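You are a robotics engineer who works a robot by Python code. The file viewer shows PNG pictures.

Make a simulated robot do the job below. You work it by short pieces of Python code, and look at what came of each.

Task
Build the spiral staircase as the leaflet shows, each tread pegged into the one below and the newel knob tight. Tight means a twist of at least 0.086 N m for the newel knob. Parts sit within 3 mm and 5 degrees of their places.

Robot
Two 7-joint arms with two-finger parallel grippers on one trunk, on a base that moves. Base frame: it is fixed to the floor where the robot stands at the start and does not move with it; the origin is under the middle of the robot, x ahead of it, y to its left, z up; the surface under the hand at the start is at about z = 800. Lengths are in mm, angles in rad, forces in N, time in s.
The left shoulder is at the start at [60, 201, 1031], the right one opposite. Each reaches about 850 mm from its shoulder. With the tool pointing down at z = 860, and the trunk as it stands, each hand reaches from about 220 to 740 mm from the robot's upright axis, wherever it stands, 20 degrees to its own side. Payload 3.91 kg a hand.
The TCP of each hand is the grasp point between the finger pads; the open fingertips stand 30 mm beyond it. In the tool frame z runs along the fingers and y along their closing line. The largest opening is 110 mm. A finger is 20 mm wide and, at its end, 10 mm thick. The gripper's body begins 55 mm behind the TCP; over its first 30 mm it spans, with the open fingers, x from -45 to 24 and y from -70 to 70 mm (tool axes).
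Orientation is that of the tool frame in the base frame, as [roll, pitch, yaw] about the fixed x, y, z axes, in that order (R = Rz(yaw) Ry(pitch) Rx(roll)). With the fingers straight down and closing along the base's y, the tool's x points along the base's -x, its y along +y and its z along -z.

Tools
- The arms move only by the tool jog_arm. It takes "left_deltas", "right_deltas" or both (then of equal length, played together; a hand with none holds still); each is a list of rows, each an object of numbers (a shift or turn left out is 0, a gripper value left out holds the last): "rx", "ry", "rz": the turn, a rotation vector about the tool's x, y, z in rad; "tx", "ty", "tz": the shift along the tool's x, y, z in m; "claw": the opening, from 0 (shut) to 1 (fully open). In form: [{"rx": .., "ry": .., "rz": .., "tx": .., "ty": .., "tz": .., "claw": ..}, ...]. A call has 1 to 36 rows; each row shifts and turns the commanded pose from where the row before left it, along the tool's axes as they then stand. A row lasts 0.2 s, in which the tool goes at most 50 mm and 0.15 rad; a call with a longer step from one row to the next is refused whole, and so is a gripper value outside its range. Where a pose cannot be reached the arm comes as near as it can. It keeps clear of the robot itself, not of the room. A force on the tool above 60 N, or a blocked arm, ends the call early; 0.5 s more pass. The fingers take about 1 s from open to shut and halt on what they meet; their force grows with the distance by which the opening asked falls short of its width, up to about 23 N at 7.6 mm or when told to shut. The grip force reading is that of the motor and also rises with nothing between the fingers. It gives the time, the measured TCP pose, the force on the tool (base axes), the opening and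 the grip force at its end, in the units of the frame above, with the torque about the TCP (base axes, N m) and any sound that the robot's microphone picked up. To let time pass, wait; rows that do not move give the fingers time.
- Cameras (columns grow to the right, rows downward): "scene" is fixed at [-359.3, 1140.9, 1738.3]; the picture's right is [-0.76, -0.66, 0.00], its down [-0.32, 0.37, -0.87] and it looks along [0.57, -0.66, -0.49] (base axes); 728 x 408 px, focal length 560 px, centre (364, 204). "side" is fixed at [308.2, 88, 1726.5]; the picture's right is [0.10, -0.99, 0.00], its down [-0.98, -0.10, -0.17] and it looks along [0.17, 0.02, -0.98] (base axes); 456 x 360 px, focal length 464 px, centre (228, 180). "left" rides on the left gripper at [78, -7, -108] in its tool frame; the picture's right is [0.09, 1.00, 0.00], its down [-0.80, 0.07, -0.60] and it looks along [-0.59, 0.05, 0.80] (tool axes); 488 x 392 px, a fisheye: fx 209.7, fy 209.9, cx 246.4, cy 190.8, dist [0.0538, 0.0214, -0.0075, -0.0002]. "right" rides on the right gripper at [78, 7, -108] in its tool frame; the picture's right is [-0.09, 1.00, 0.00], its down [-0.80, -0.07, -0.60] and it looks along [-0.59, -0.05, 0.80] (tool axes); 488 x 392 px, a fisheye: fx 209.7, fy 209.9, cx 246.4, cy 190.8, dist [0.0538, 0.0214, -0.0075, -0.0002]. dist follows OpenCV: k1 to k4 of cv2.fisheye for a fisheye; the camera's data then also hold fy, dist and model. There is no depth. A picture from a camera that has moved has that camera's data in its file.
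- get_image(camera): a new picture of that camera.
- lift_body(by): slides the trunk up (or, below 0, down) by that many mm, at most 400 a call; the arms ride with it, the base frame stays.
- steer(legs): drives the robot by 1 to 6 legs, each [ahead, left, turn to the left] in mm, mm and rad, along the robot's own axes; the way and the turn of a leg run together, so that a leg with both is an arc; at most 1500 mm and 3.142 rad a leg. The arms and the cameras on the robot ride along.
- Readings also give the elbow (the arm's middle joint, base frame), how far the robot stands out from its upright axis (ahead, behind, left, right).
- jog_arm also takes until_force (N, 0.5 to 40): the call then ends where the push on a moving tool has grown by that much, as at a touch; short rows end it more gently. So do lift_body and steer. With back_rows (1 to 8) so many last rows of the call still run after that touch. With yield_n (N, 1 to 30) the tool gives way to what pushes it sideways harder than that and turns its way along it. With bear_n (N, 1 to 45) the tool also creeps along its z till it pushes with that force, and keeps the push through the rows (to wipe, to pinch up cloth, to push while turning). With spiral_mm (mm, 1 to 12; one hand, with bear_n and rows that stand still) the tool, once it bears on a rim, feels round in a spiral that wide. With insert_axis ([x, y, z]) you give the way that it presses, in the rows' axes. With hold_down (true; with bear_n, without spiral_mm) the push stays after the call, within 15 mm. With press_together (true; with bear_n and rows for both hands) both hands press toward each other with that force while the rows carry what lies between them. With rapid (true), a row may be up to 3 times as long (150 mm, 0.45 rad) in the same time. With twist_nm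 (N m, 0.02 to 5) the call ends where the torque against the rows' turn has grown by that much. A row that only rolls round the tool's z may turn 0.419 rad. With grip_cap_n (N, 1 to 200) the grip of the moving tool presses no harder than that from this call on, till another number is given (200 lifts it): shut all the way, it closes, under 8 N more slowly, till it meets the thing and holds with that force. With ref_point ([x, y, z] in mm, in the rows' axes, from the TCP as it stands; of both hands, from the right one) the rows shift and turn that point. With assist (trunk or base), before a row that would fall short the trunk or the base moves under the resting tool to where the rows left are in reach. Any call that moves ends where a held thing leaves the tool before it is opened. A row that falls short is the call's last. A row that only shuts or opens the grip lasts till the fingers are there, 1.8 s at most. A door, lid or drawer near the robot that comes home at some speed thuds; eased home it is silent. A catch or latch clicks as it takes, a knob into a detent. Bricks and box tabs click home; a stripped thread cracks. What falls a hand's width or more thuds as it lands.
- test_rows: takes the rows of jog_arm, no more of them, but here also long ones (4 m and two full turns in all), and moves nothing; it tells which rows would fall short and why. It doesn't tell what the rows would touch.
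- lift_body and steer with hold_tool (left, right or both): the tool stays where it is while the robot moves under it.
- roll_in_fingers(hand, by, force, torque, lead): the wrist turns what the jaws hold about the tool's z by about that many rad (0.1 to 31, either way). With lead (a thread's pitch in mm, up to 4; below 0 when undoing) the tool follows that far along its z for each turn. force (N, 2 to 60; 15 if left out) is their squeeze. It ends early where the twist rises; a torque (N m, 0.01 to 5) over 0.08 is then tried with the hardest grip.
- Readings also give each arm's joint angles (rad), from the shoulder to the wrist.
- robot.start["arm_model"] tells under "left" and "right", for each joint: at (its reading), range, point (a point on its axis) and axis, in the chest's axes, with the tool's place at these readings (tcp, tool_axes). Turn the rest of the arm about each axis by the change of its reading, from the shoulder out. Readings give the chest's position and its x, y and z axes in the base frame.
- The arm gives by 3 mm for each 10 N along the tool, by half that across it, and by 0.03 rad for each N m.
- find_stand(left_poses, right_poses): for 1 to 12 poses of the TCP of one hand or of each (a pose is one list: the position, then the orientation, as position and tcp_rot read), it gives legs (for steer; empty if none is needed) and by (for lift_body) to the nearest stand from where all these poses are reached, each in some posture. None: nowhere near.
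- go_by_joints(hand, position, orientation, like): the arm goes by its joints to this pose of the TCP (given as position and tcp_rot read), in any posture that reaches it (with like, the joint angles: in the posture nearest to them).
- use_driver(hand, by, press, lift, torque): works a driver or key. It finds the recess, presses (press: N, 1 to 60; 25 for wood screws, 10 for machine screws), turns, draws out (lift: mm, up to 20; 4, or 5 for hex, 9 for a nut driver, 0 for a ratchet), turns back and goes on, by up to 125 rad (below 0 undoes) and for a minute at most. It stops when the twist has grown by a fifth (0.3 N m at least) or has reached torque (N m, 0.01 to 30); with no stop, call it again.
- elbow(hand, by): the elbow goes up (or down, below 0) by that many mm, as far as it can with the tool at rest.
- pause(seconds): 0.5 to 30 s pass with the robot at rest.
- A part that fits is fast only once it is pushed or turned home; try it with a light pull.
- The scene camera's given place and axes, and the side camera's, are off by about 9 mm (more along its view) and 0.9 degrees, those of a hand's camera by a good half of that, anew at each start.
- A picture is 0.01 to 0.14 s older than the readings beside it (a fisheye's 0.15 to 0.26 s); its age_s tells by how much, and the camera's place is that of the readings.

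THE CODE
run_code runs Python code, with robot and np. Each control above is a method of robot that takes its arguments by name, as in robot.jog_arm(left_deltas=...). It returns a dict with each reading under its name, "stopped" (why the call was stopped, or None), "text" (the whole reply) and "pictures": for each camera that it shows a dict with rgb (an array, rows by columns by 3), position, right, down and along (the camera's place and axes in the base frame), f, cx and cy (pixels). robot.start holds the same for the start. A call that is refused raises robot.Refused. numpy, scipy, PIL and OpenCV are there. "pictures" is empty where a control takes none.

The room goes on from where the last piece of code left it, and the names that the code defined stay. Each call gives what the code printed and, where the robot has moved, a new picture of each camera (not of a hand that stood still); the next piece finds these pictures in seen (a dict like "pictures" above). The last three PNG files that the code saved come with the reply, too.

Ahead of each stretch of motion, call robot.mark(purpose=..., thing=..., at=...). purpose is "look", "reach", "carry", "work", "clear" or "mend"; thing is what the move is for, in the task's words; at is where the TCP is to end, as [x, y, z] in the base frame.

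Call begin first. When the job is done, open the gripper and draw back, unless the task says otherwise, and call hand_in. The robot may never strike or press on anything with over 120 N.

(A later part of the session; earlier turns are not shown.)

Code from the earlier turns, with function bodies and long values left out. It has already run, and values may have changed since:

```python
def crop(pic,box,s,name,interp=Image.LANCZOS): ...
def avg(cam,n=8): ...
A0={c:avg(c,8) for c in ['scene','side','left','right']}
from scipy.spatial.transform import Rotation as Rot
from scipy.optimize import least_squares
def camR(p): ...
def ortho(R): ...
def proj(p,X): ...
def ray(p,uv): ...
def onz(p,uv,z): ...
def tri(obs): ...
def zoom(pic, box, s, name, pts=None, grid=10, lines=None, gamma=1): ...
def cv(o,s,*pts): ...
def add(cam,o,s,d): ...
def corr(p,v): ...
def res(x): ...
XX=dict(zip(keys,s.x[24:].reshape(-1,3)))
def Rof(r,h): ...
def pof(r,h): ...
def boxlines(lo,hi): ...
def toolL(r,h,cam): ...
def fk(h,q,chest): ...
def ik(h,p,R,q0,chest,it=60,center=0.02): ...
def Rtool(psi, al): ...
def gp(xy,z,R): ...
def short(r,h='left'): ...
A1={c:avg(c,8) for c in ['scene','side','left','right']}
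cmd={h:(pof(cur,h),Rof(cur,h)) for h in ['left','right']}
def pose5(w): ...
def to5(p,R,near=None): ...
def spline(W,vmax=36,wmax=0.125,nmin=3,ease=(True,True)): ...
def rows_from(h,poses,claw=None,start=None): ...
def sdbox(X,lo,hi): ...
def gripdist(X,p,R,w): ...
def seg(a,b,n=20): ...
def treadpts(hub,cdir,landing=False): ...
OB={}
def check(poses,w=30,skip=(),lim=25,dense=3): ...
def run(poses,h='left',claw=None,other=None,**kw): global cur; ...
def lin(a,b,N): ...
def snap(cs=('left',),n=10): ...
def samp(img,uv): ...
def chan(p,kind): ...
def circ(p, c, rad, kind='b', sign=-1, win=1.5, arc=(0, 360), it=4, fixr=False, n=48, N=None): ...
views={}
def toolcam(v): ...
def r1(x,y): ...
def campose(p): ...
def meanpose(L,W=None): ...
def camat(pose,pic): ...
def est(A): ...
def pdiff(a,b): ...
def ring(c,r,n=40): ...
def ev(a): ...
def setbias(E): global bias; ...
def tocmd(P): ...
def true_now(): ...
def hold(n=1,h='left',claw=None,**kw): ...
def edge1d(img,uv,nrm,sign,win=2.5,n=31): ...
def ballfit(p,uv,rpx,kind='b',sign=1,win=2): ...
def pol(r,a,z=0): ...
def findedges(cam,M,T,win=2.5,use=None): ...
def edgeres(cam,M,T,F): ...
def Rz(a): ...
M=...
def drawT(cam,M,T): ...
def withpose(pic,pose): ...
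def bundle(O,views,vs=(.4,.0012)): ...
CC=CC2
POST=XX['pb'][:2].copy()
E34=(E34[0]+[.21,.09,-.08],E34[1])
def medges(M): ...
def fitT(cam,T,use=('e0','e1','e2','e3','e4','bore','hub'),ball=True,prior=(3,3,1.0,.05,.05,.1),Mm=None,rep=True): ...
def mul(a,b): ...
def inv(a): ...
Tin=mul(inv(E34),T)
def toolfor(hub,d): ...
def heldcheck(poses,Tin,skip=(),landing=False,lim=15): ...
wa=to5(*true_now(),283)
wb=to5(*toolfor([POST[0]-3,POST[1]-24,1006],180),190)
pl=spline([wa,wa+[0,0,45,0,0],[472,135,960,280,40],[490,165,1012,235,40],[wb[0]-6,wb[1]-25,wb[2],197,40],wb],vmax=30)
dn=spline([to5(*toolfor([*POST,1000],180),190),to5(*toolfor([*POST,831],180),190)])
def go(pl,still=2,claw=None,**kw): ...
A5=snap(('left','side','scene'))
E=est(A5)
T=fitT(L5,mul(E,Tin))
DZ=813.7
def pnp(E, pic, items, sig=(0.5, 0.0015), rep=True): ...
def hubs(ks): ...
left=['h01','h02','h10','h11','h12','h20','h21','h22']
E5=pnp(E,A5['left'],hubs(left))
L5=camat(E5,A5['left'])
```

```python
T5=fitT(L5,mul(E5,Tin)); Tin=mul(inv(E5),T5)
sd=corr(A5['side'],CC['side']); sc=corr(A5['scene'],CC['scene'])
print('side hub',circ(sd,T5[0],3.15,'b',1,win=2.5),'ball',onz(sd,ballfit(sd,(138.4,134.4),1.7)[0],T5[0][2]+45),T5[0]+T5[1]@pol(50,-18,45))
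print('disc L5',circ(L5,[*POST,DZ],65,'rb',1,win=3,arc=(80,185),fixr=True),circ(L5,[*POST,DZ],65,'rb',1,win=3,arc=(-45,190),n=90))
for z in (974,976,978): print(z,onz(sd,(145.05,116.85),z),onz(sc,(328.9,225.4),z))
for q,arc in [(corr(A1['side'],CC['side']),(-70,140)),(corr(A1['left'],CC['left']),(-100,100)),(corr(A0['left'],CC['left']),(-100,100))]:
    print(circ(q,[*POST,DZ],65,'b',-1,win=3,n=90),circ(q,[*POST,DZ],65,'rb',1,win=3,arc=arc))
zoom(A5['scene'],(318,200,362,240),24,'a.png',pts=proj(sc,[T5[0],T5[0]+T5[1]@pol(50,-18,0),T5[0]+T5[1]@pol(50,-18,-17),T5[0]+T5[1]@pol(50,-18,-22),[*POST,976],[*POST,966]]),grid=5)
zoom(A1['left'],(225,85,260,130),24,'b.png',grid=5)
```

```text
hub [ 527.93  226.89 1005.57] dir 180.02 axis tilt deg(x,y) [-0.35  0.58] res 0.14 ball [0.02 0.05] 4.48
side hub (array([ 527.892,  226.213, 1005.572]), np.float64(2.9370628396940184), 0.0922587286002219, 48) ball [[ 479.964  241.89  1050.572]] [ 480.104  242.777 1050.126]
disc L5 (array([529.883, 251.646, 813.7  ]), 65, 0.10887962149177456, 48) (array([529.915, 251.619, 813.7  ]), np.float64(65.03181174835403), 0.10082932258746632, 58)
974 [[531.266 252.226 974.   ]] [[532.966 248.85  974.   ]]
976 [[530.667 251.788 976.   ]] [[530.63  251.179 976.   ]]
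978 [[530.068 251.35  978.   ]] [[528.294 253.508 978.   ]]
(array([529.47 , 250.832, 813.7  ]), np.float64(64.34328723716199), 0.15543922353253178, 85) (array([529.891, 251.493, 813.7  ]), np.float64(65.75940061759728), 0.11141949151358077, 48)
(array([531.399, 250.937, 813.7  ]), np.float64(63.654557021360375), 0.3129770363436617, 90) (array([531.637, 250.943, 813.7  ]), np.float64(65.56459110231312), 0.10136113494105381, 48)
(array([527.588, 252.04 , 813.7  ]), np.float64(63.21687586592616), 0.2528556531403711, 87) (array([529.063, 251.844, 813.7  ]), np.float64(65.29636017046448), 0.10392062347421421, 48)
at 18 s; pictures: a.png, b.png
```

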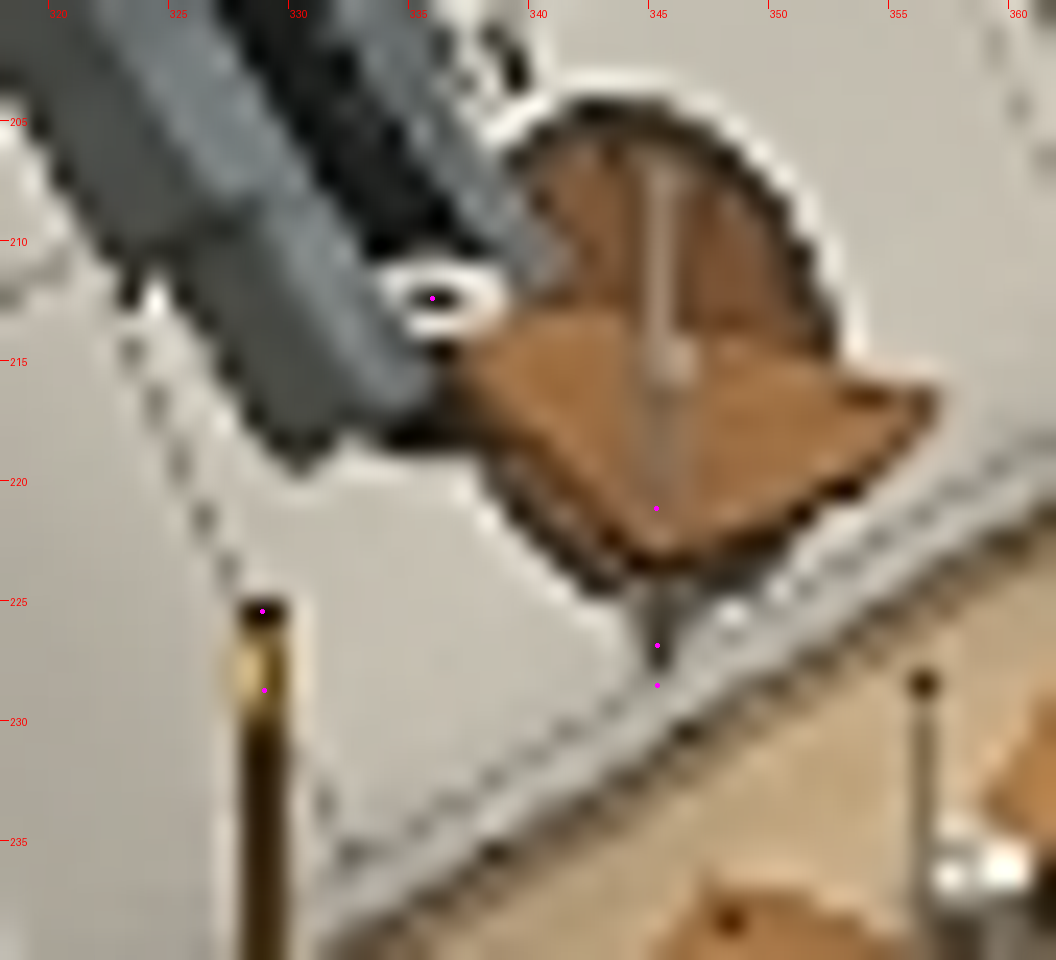

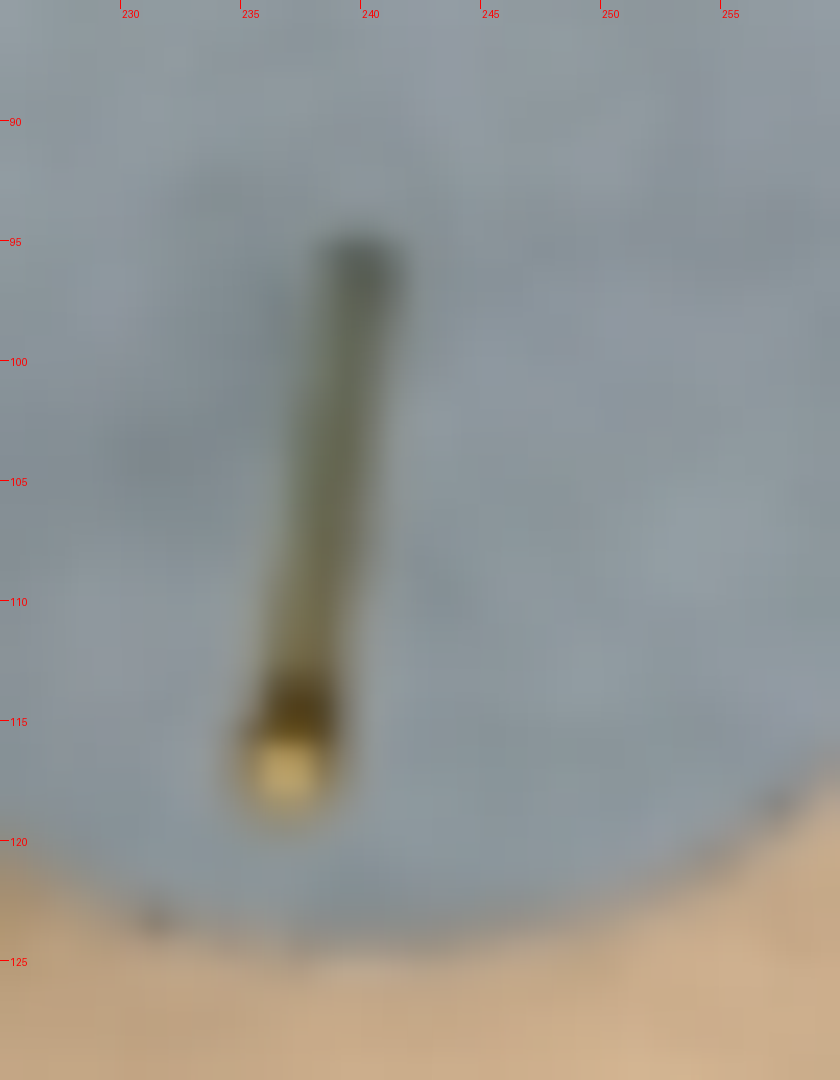

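```python
POST=np.array([530.1,251.8]); setbias(E5)
def bez(ctrl,N):
    # smooth path through pose control points (Bezier), eased
    s=np.linspace(0,1,N+1)[1:]; s=s*s*(3-2*s); out=[]
    for u in s:
        C=list(ctrl)
        while len(C)>1: C=[(a[0]+(b[0]-a[0])*u,a[1]@Rot.from_rotvec(u*Rot.from_matrix(a[1].T@b[1]).as_rotvec()).as_matrix()) for a,b in zip(C[:-1],C[1:])]
        out.append(C[0])
    return out
pl=bez([true_now(),toolfor([*POST,1004],180),toolfor([*POST,997],180)],4)
r=go(pl)
A6=snap(('left','side','scene'),16);E=est(A6);print(pdiff(E,pl[-1]))
E6=pnp(meanpose([E,pl[-1]]),A6['left'],hubs(left)); print(pdiff(E6,pl[-1])); L6=camat(E6,A6['left'])
T6=fitT(L6,mul(E6,Tin)); print(pdiff(mul(inv(E6),T6),Tin))
print('disc',circ(L6,[*POST,DZ],65,'rb',1,win=3,arc=(-90,190),n=120))
zoom(L6,(228,143,268,203),20,'a.png',lines=[proj(L6,ring([*POST,976],2.5)),proj(L6,ring([*POST,DZ],2.5)),proj(L6,ring(T6[0]-17*T6[1][:,2],3.15))],grid=5)
zoom(L6,(228,143,268,203),20,'b.png',grid=5)
sd=corr(A6['side'],CC['side']);print('side hub',circ(sd,T6[0],3.15,'b',1,win=2.5))
zoom(A6['scene'],(310,200,354,240),24,'c.png',grid=5)
```

```text
t 19.5 left w5 [534.95 252.65 993.24 189.9   40.11] err [0.59 0.32 1.28] [-0.12 -0.23 -0.13] F [-0.9, 0.8, 0.1] T [0.01, 0.02, 0.0] w 15.1 g 23.3 q [ 0.08  0.77 -0.    1.24 -0.22  1.81  0.24] chest 1080.2 ["left joints allow a turn about the tool's z of: [3.665, -3.491]", 'stops so far: 1']
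(array([-0.3,  0.9, -0.1]), array([-0.04,  0.1 ,  0.07]))
pnp [ 0.04 -0.12  0.21] [-0.19 -0.02  0.02] res 0.08
(array([-0.11,  0.33,  0.16]), array([-0.22,  0.02,  0.05]))
hub [529.95 252.1  997.12] dir 179.98 axis tilt deg(x,y) [-0.06  0.16] res 0.11 ball [0.01 0.04] 4.48
(array([-0.02,  0.05,  0.07]), array([-0.08, -0.09,  0.03]))
disc (array([530.182, 251.339, 813.7  ]), np.float64(65.30225190221351), 0.14382625603807087, 62)
side hub (array([530.218, 251.404, 997.117]), np.float64(3.1260667695307927), 0.10911501220239321, 48)
at 20 s; pictures: scene, left, side, a.png, b.png, c.png
```

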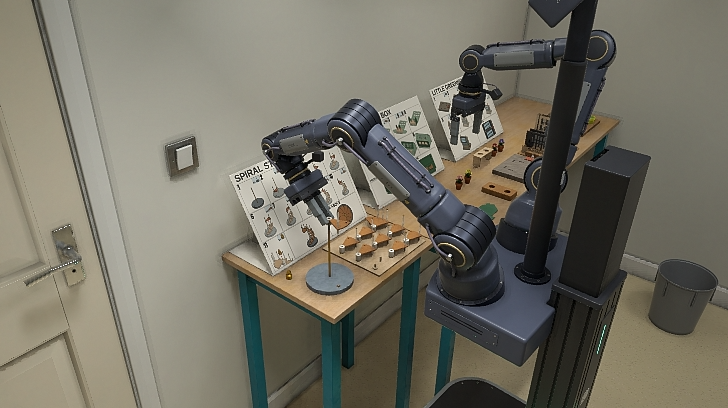

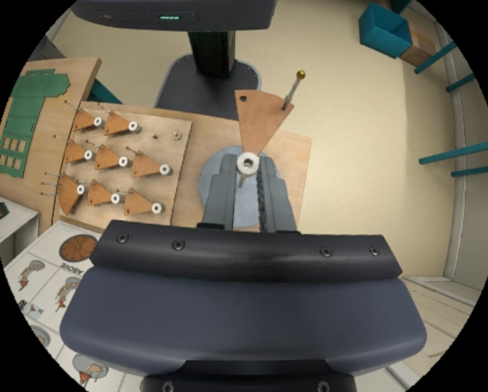

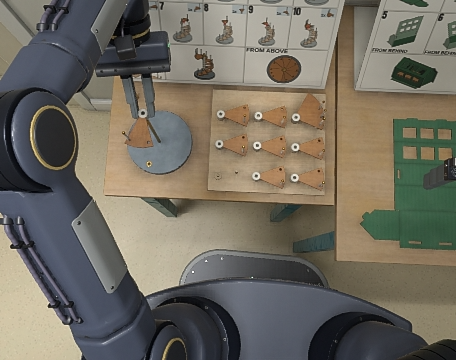

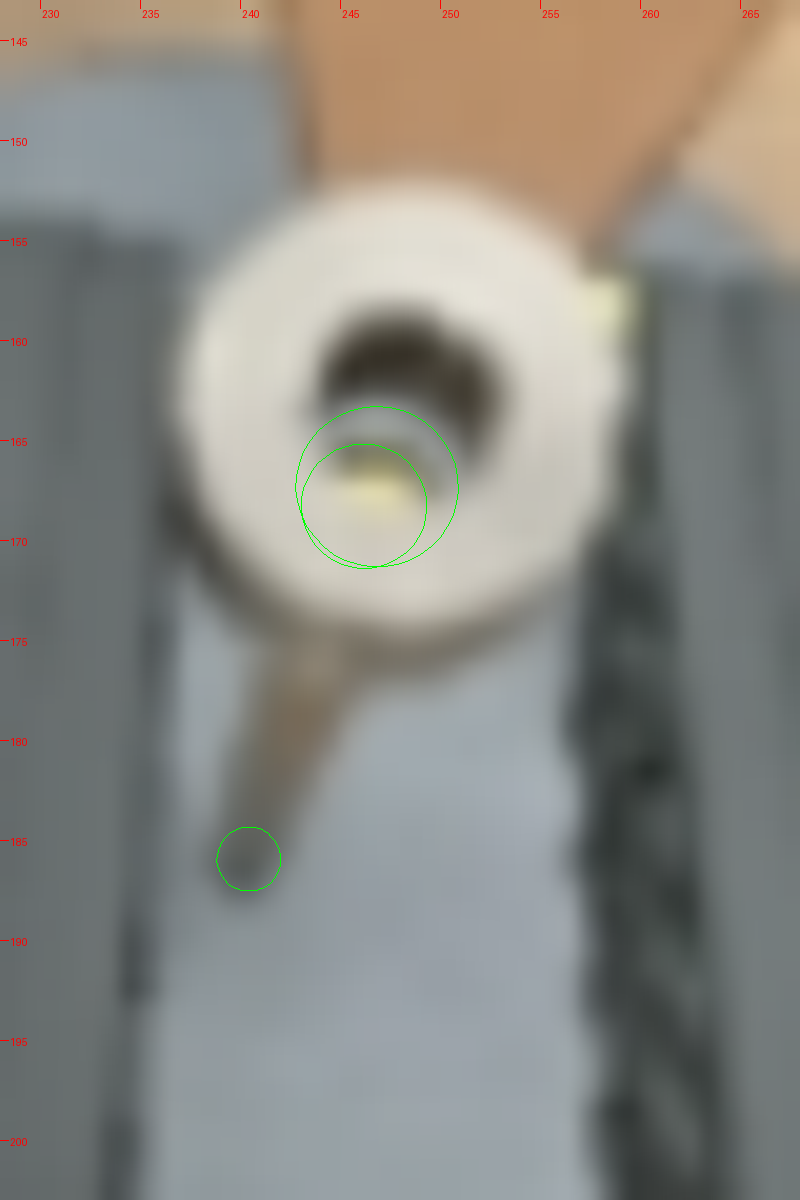

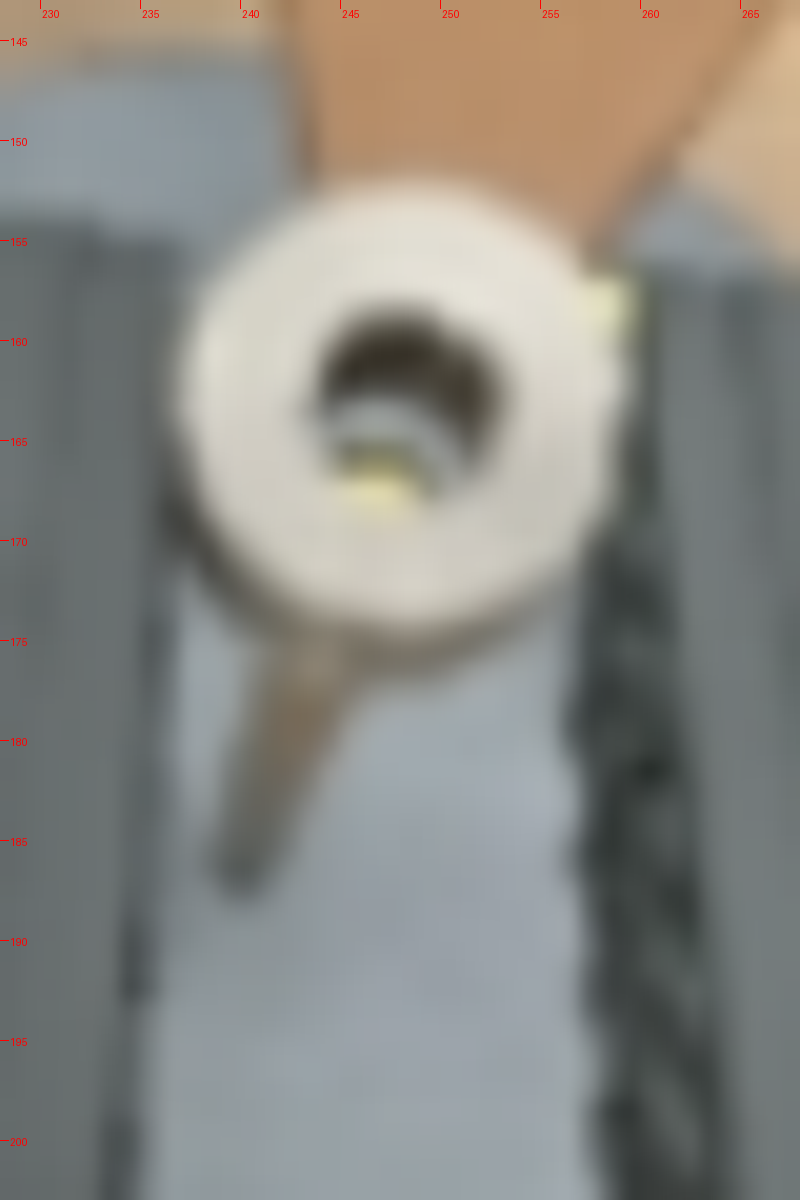

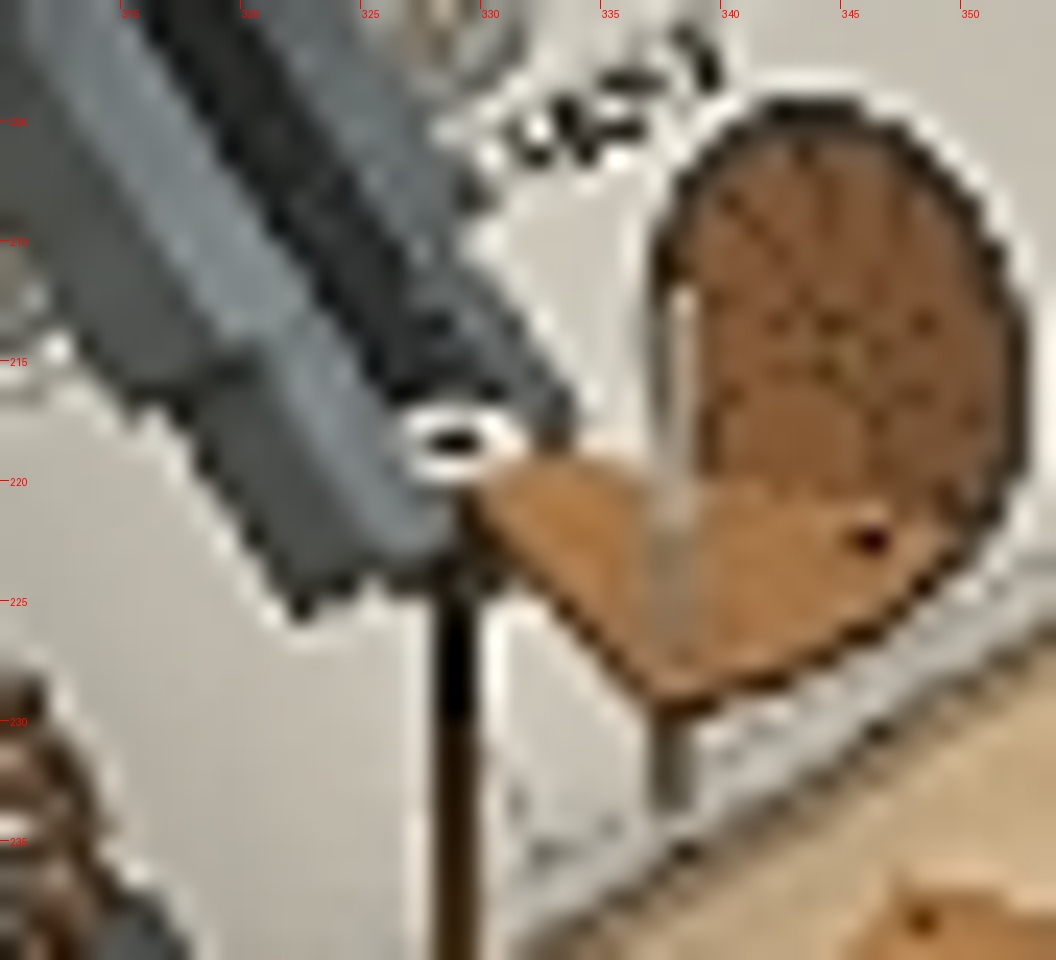

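```python
setbias(E6); Tin=mul(inv(E6),T6)
def vline(xy0,xy1,z0,z1,d,step=5.):
    n=max(1,int(np.ceil(abs(z1-z0)/step))); return [toolfor([*(np.array(xy0)+(np.array(xy1)-xy0)*(i/n)),z0+(z1-z0)*i/n],d) for i in range(1,n+1)]
PB=np.array([530.2,251.5])
pl=[toolfor([*POST,995.5],180),toolfor([*POST,993],180),toolfor([*POST,990],180)]+vline(POST,PB,990,842,180)
print(len(pl))
r=go(pl,until_force=4)
A7=snap(('left','side','scene'));E=est(A7);print(pdiff(E,pl[-1]))
L7=camat(E,A7['left'])
zoom(L7,(170,60,330,230),7,'a.png')
zoom(A7['scene'],(300,240,370,305),16,'c.png',grid=5)
```

```text
33
t 24.4 left w5 [534.03 251.78 902.12 189.87  40.4 ] err [-0.47 -0.05 65.21] [ 0.09  0.08 -0.18] F [-0.8, 1.9, -1.7] T [0.0, 0.0, -0.01] w 15.1 g 23.2 q [ 0.12  0.92 -0.02  1.27 -0.24  1.62  0.23] chest 1080.2 ["left joints allow a turn about the tool's z of: [3.665, -3.665]", 'stops so far: 1', "stopped in row 22 (left hand): the force on the tool changed by as much as was asked; the commanded pose now lies on the row's line, as far along as the tool got"]
(array([-0.37, -0.54, 64.42]), array([ 0.37,  0.38, -0.09]))
at 24 s; pictures: scene, left, side, a.png, c.png
```

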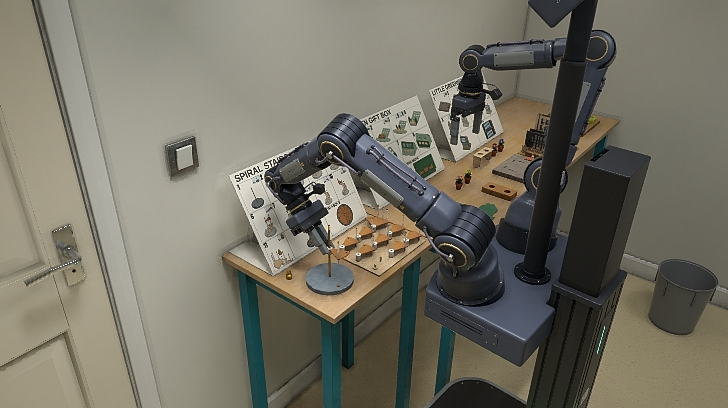

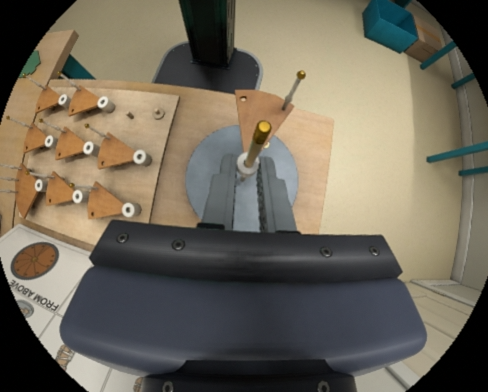

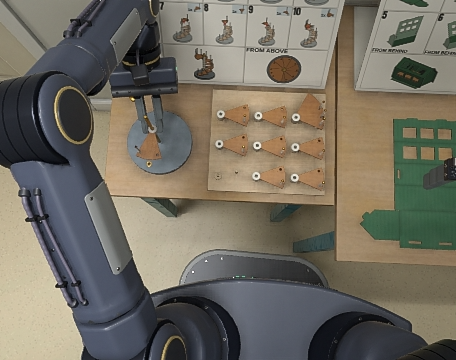

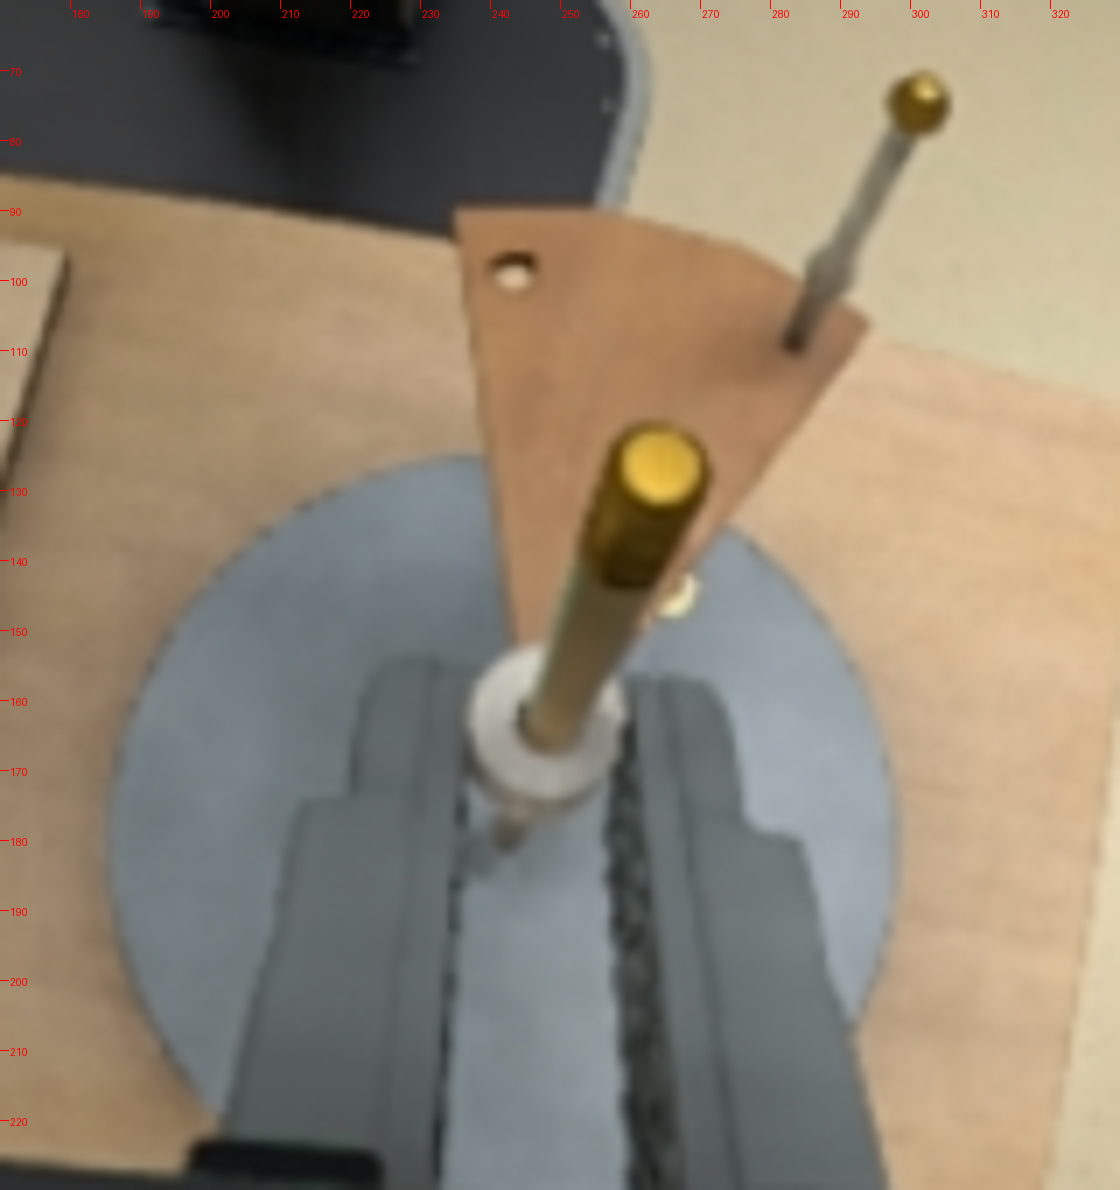

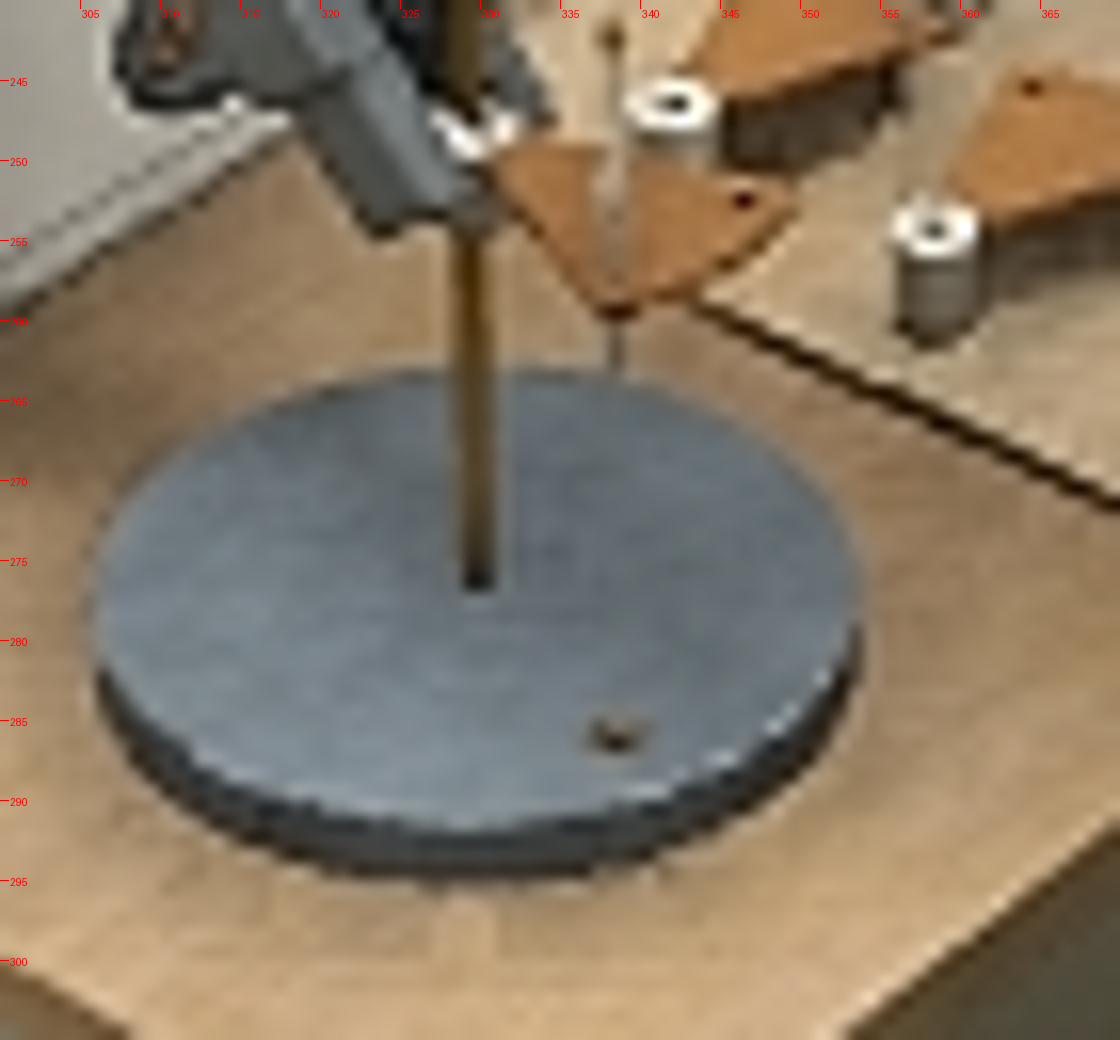

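```python
E7=pnp(E,A7['left'],hubs(['h01','h02','h10','h11','h20','h21'])); L7=camat(E7,A7['left'])
print(pdiff(E7,pl[-1]))
T7=fitT(L7,mul(E7,Tin),use=('e0','e1','e2','e3','e4','hub')); print(pdiff(mul(inv(E7),T7),Tin))
print('disc',circ(L7,[*POST,DZ],65,'rb',1,win=3,arc=(0,360),n=160))
for z in (975,976,977): print('tip',circ(L7,onz(L7,(264.3,126.5),z)[0],2.0,'r',-1,win=.7))
print('ring',circ(L7,XX['bh'],5,'g',-1,win=2,arc=(20,130)), circ(L7,XX['bh'],5,'g',-1,win=2,arc=(20,130),fixr=True))
zoom(L7,(228,115,283,190),16,'a.png',lines=[proj(L7,ring([*POST,976],2.5)),proj(L7,ring([*POST,DZ],2.5)),proj(L7,ring([*POST,T7[0][2]],2.5)),proj(L7,ring(XX['bh'],5))],grid=5)
zoom(L7,(228,115,283,190),16,'b.png',grid=5)
```

```text
pnp [ 0.41 -0.11 -0.13] [-0.01 -0.06  0.05] res 0.07
(array([ 0.04, -0.65, 64.29]), array([ 0.36,  0.32, -0.04]))
hub [529.81 250.89 906.05] dir 179.36 axis tilt deg(x,y) [ 0.06 -0.55] res 0.11 ball [0.03 0.03] 4.44
(array([ 0.06, -0.  ,  0.48]), array([-0.5 , -0.28,  0.37]))
disc (array([530.099, 251.506, 813.7  ]), np.float64(65.3456644216854), 0.09002941322726213, 103)
tip (array([529.798, 251.708, 975.   ]), np.float64(2.036064833505649), 0.03109178042664365, 48)
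tip (array([530.217, 251.646, 976.   ]), np.float64(2.0086256898062014), 0.030672524626629324, 48)
tip (array([530.637, 251.585, 977.   ]), np.float64(1.9811587743397623), 0.030386701855969096, 48)
ring (array([482.871, 266.912, 813.591]), np.float64(5.210560769562256), 0.03822353851791513, 48) (array([482.948, 267.138, 813.591]), 5, 0.04646384663433198, 48)
at 24 s; pictures: a.png, b.png
```

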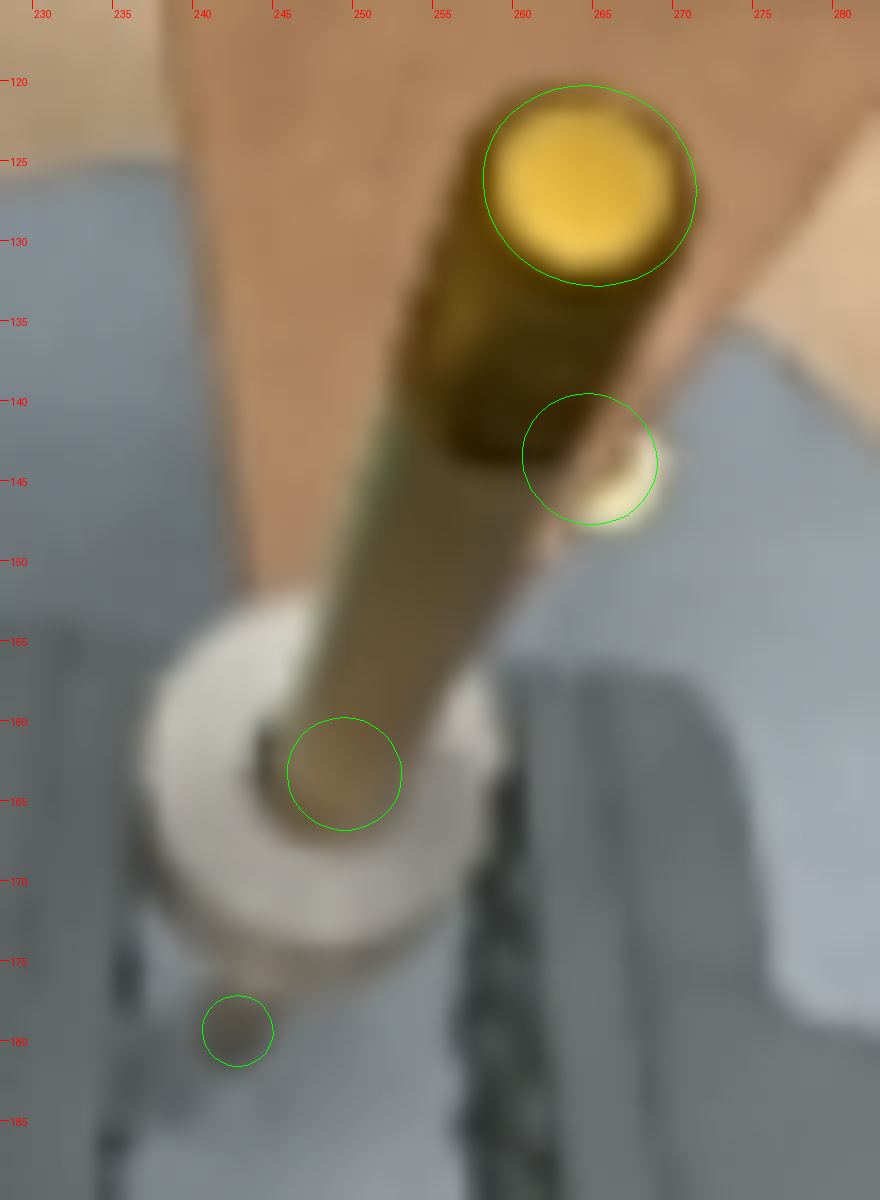

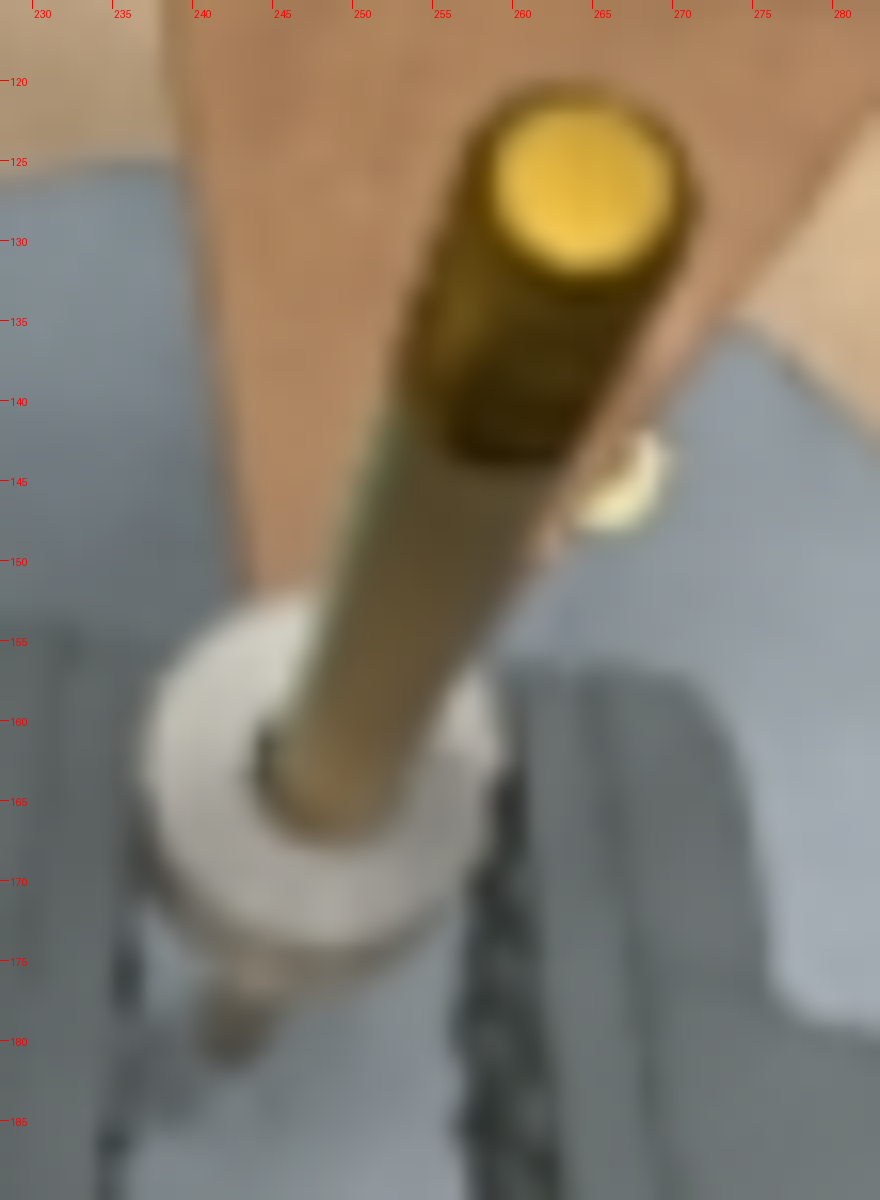

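```python
POST=np.array([530.15,251.55])
def resync(pl,E):
    # after an early stop: put the commanded pose on the path at the height reached
    zs=np.array([p[0][2] for p in pl]); P_=tocmd(pl); i=int(np.argmin(np.abs(zs-E[0][2])))
    cmd['left']=(P_[i][0]+[0,0,E[0][2]-zs[i]],P_[i][1])
resync(pl,E7); setbias((E7[0]+[0.1,-.3,0],E7[1]))
Tin=meanpose([Tin,mul(inv(E7),T7)],[2,1])
h0=mul(true_now(),Tin)[0];print(h0)
pl=[toolfor([*POST,h0[2]-3],179.9)]+vline(POST,POST,h0[2]-3,839,179.9)
r=go(pl,until_force=6)
A8=snap(('left','side','scene'));E=est(A8);print(pdiff(E,pl[-1]))
E8=pnp(E,A8['left'],hubs(['h01','h10','h11','h20','h21'])+[([*POST,DZ],65.3,'rb',1,(60,140),30),([*POST,DZ],65.3,'rb',1,(225,300),30)]); L8=camat(E8,A8['left'])
print(pdiff(E8,pl[-1]))
T8=fitT(L8,mul(E8,Tin),use=('e0','e1','e2','hub'),ball=False)
zoom(L8,(150,10,360,230),5,'a.png',pts=drawT(L8,M,T8))
zoom(A8['scene'],(300,250,370,305),16,'c.png',grid=5)
```

```text
[530.142 250.635 906.27 ]
t 27.7 left w5 [533.73 250.93 833.76 189.95  40.17] err [-0.77 -1.95 -0.17] [ 0.13  0.01 -0.23] F [1.2, -0.3, 0.3] T [0.03, -0.02, 0.01] w 15.1 g 22.9 q [ 0.16  1.05 -0.04  1.25 -0.25  1.5   0.22] chest 1080.2 ["left joints allow a turn about the tool's z of: [3.665, -3.665]", 'stops so far: 1']
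(array([-1.49, -0.52, -0.26]), array([ 0.06, -0.01, -0.13]))
pnp [0.54 0.34 0.7 ] [ 0.03 -0.09 -0.02] res 0.08
(array([-0.96, -0.19,  0.44]), array([ 0.09, -0.1 , -0.15]))
hub [528.48 251.5  835.29] dir 179.87 axis tilt deg(x,y) [ 2.86 -0.02] res 0.08 ball
at 28 s; pictures: scene, left, side, a.png, c.png
```

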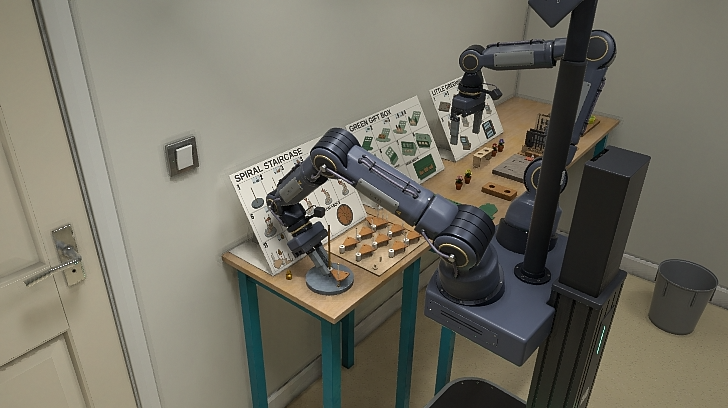

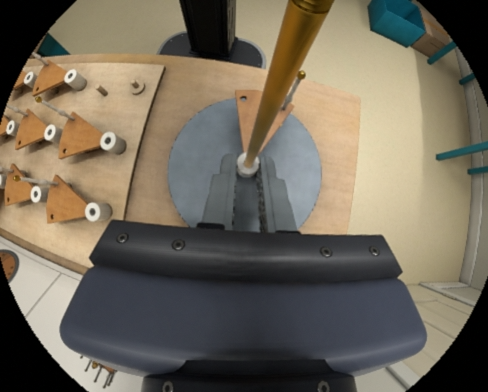

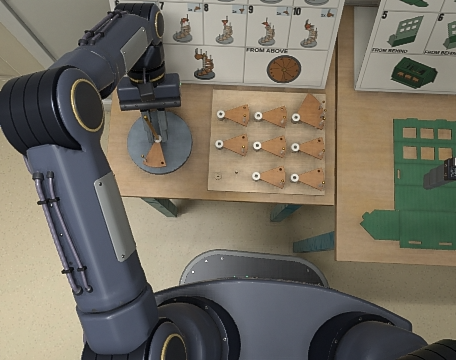

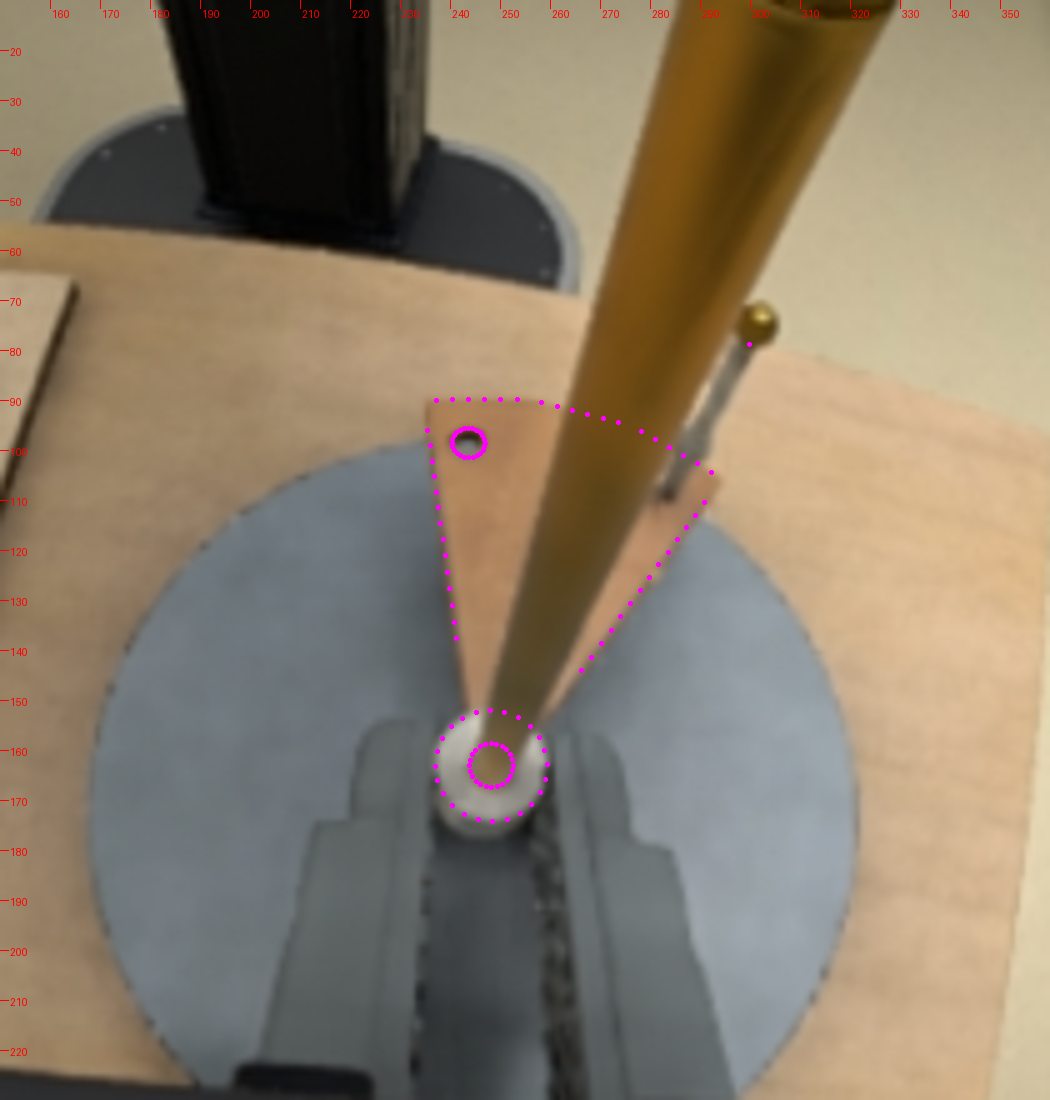

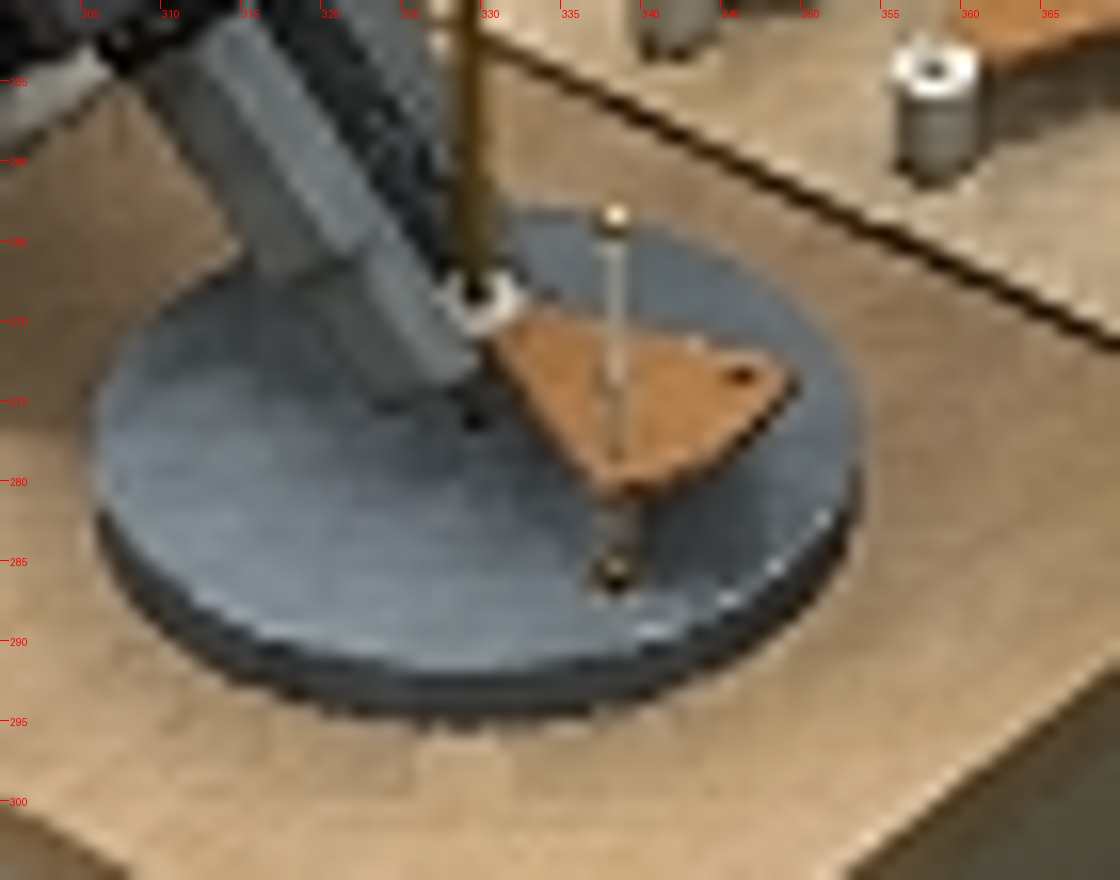

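```python
print(mul(E8,Tin)[0]); setbias((E8[0]+[.15,0,0],E8[1]))
h0=mul(true_now(),Tin)[0]
pl=[toolfor([*POST,h0[2]-1],179.9)]+vline(POST,POST,h0[2]-1,827,179.9,1.5)
robot.mark(purpose='work',thing='first tread',at=toolfor([*POST,830.7],179.9)[0].tolist())
r=go(pl,still=0,until_force=5)
A9=snap(('left','side','scene'));E=est(A9)
DI=[([*POST,DZ],65.3,'rb',1,(60,140),30),([*POST,DZ],65.3,'rb',1,(225,300),30)]
E9=pnp(E,A9['left'],hubs(['h01','h10','h11','h20'])+DI); L9=camat(E9,A9['left'])
print(mul(E9,Tin)[0])
T9=fitT(L9,mul(E9,Tin),use=('e0','e1','e2','e4','hub'),ball=True)
zoom(L9,(200,50,330,200),7,'a.png',pts=drawT(L9,M,mul(E9,Tin)))
zoom(A9['scene'],(300,250,370,305),16,'c.png',grid=5)
```

```text
[529.209 251.437 839.404]
t 29.9 left w5 [535.02 252.41 827.39 190.43  40.28] err [-0.28 -0.53  5.87] [0.24 0.03 0.09] F [-0.8, 0.0, 1.9] T [-0.03, 0.0, 0.01] w 15.1 g 22.9 q [ 0.17  1.07 -0.04  1.24 -0.25  1.5   0.22] chest 1080.2 ["left joints allow a turn about the tool's z of: [3.665, -3.491]", 'stops so far: 1', "stopped in row 8 (left hand): the force on the tool changed by as much as was asked; the commanded pose now lies on the row's line, as far along as the tool got"]
pnp [-0.73 -0.17  0.77] [ 0.09 -0.02 -0.01] res 0.08
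[529.506 251.743 832.14 ]
hub [529.62 251.72 832.22] dir 179.99 axis tilt deg(x,y) [ 0.31 -0.29] res 0.05 ball [-0.02  0.02] 4.4
at 30 s; pictures: scene, left, side, a.png, c.png
```

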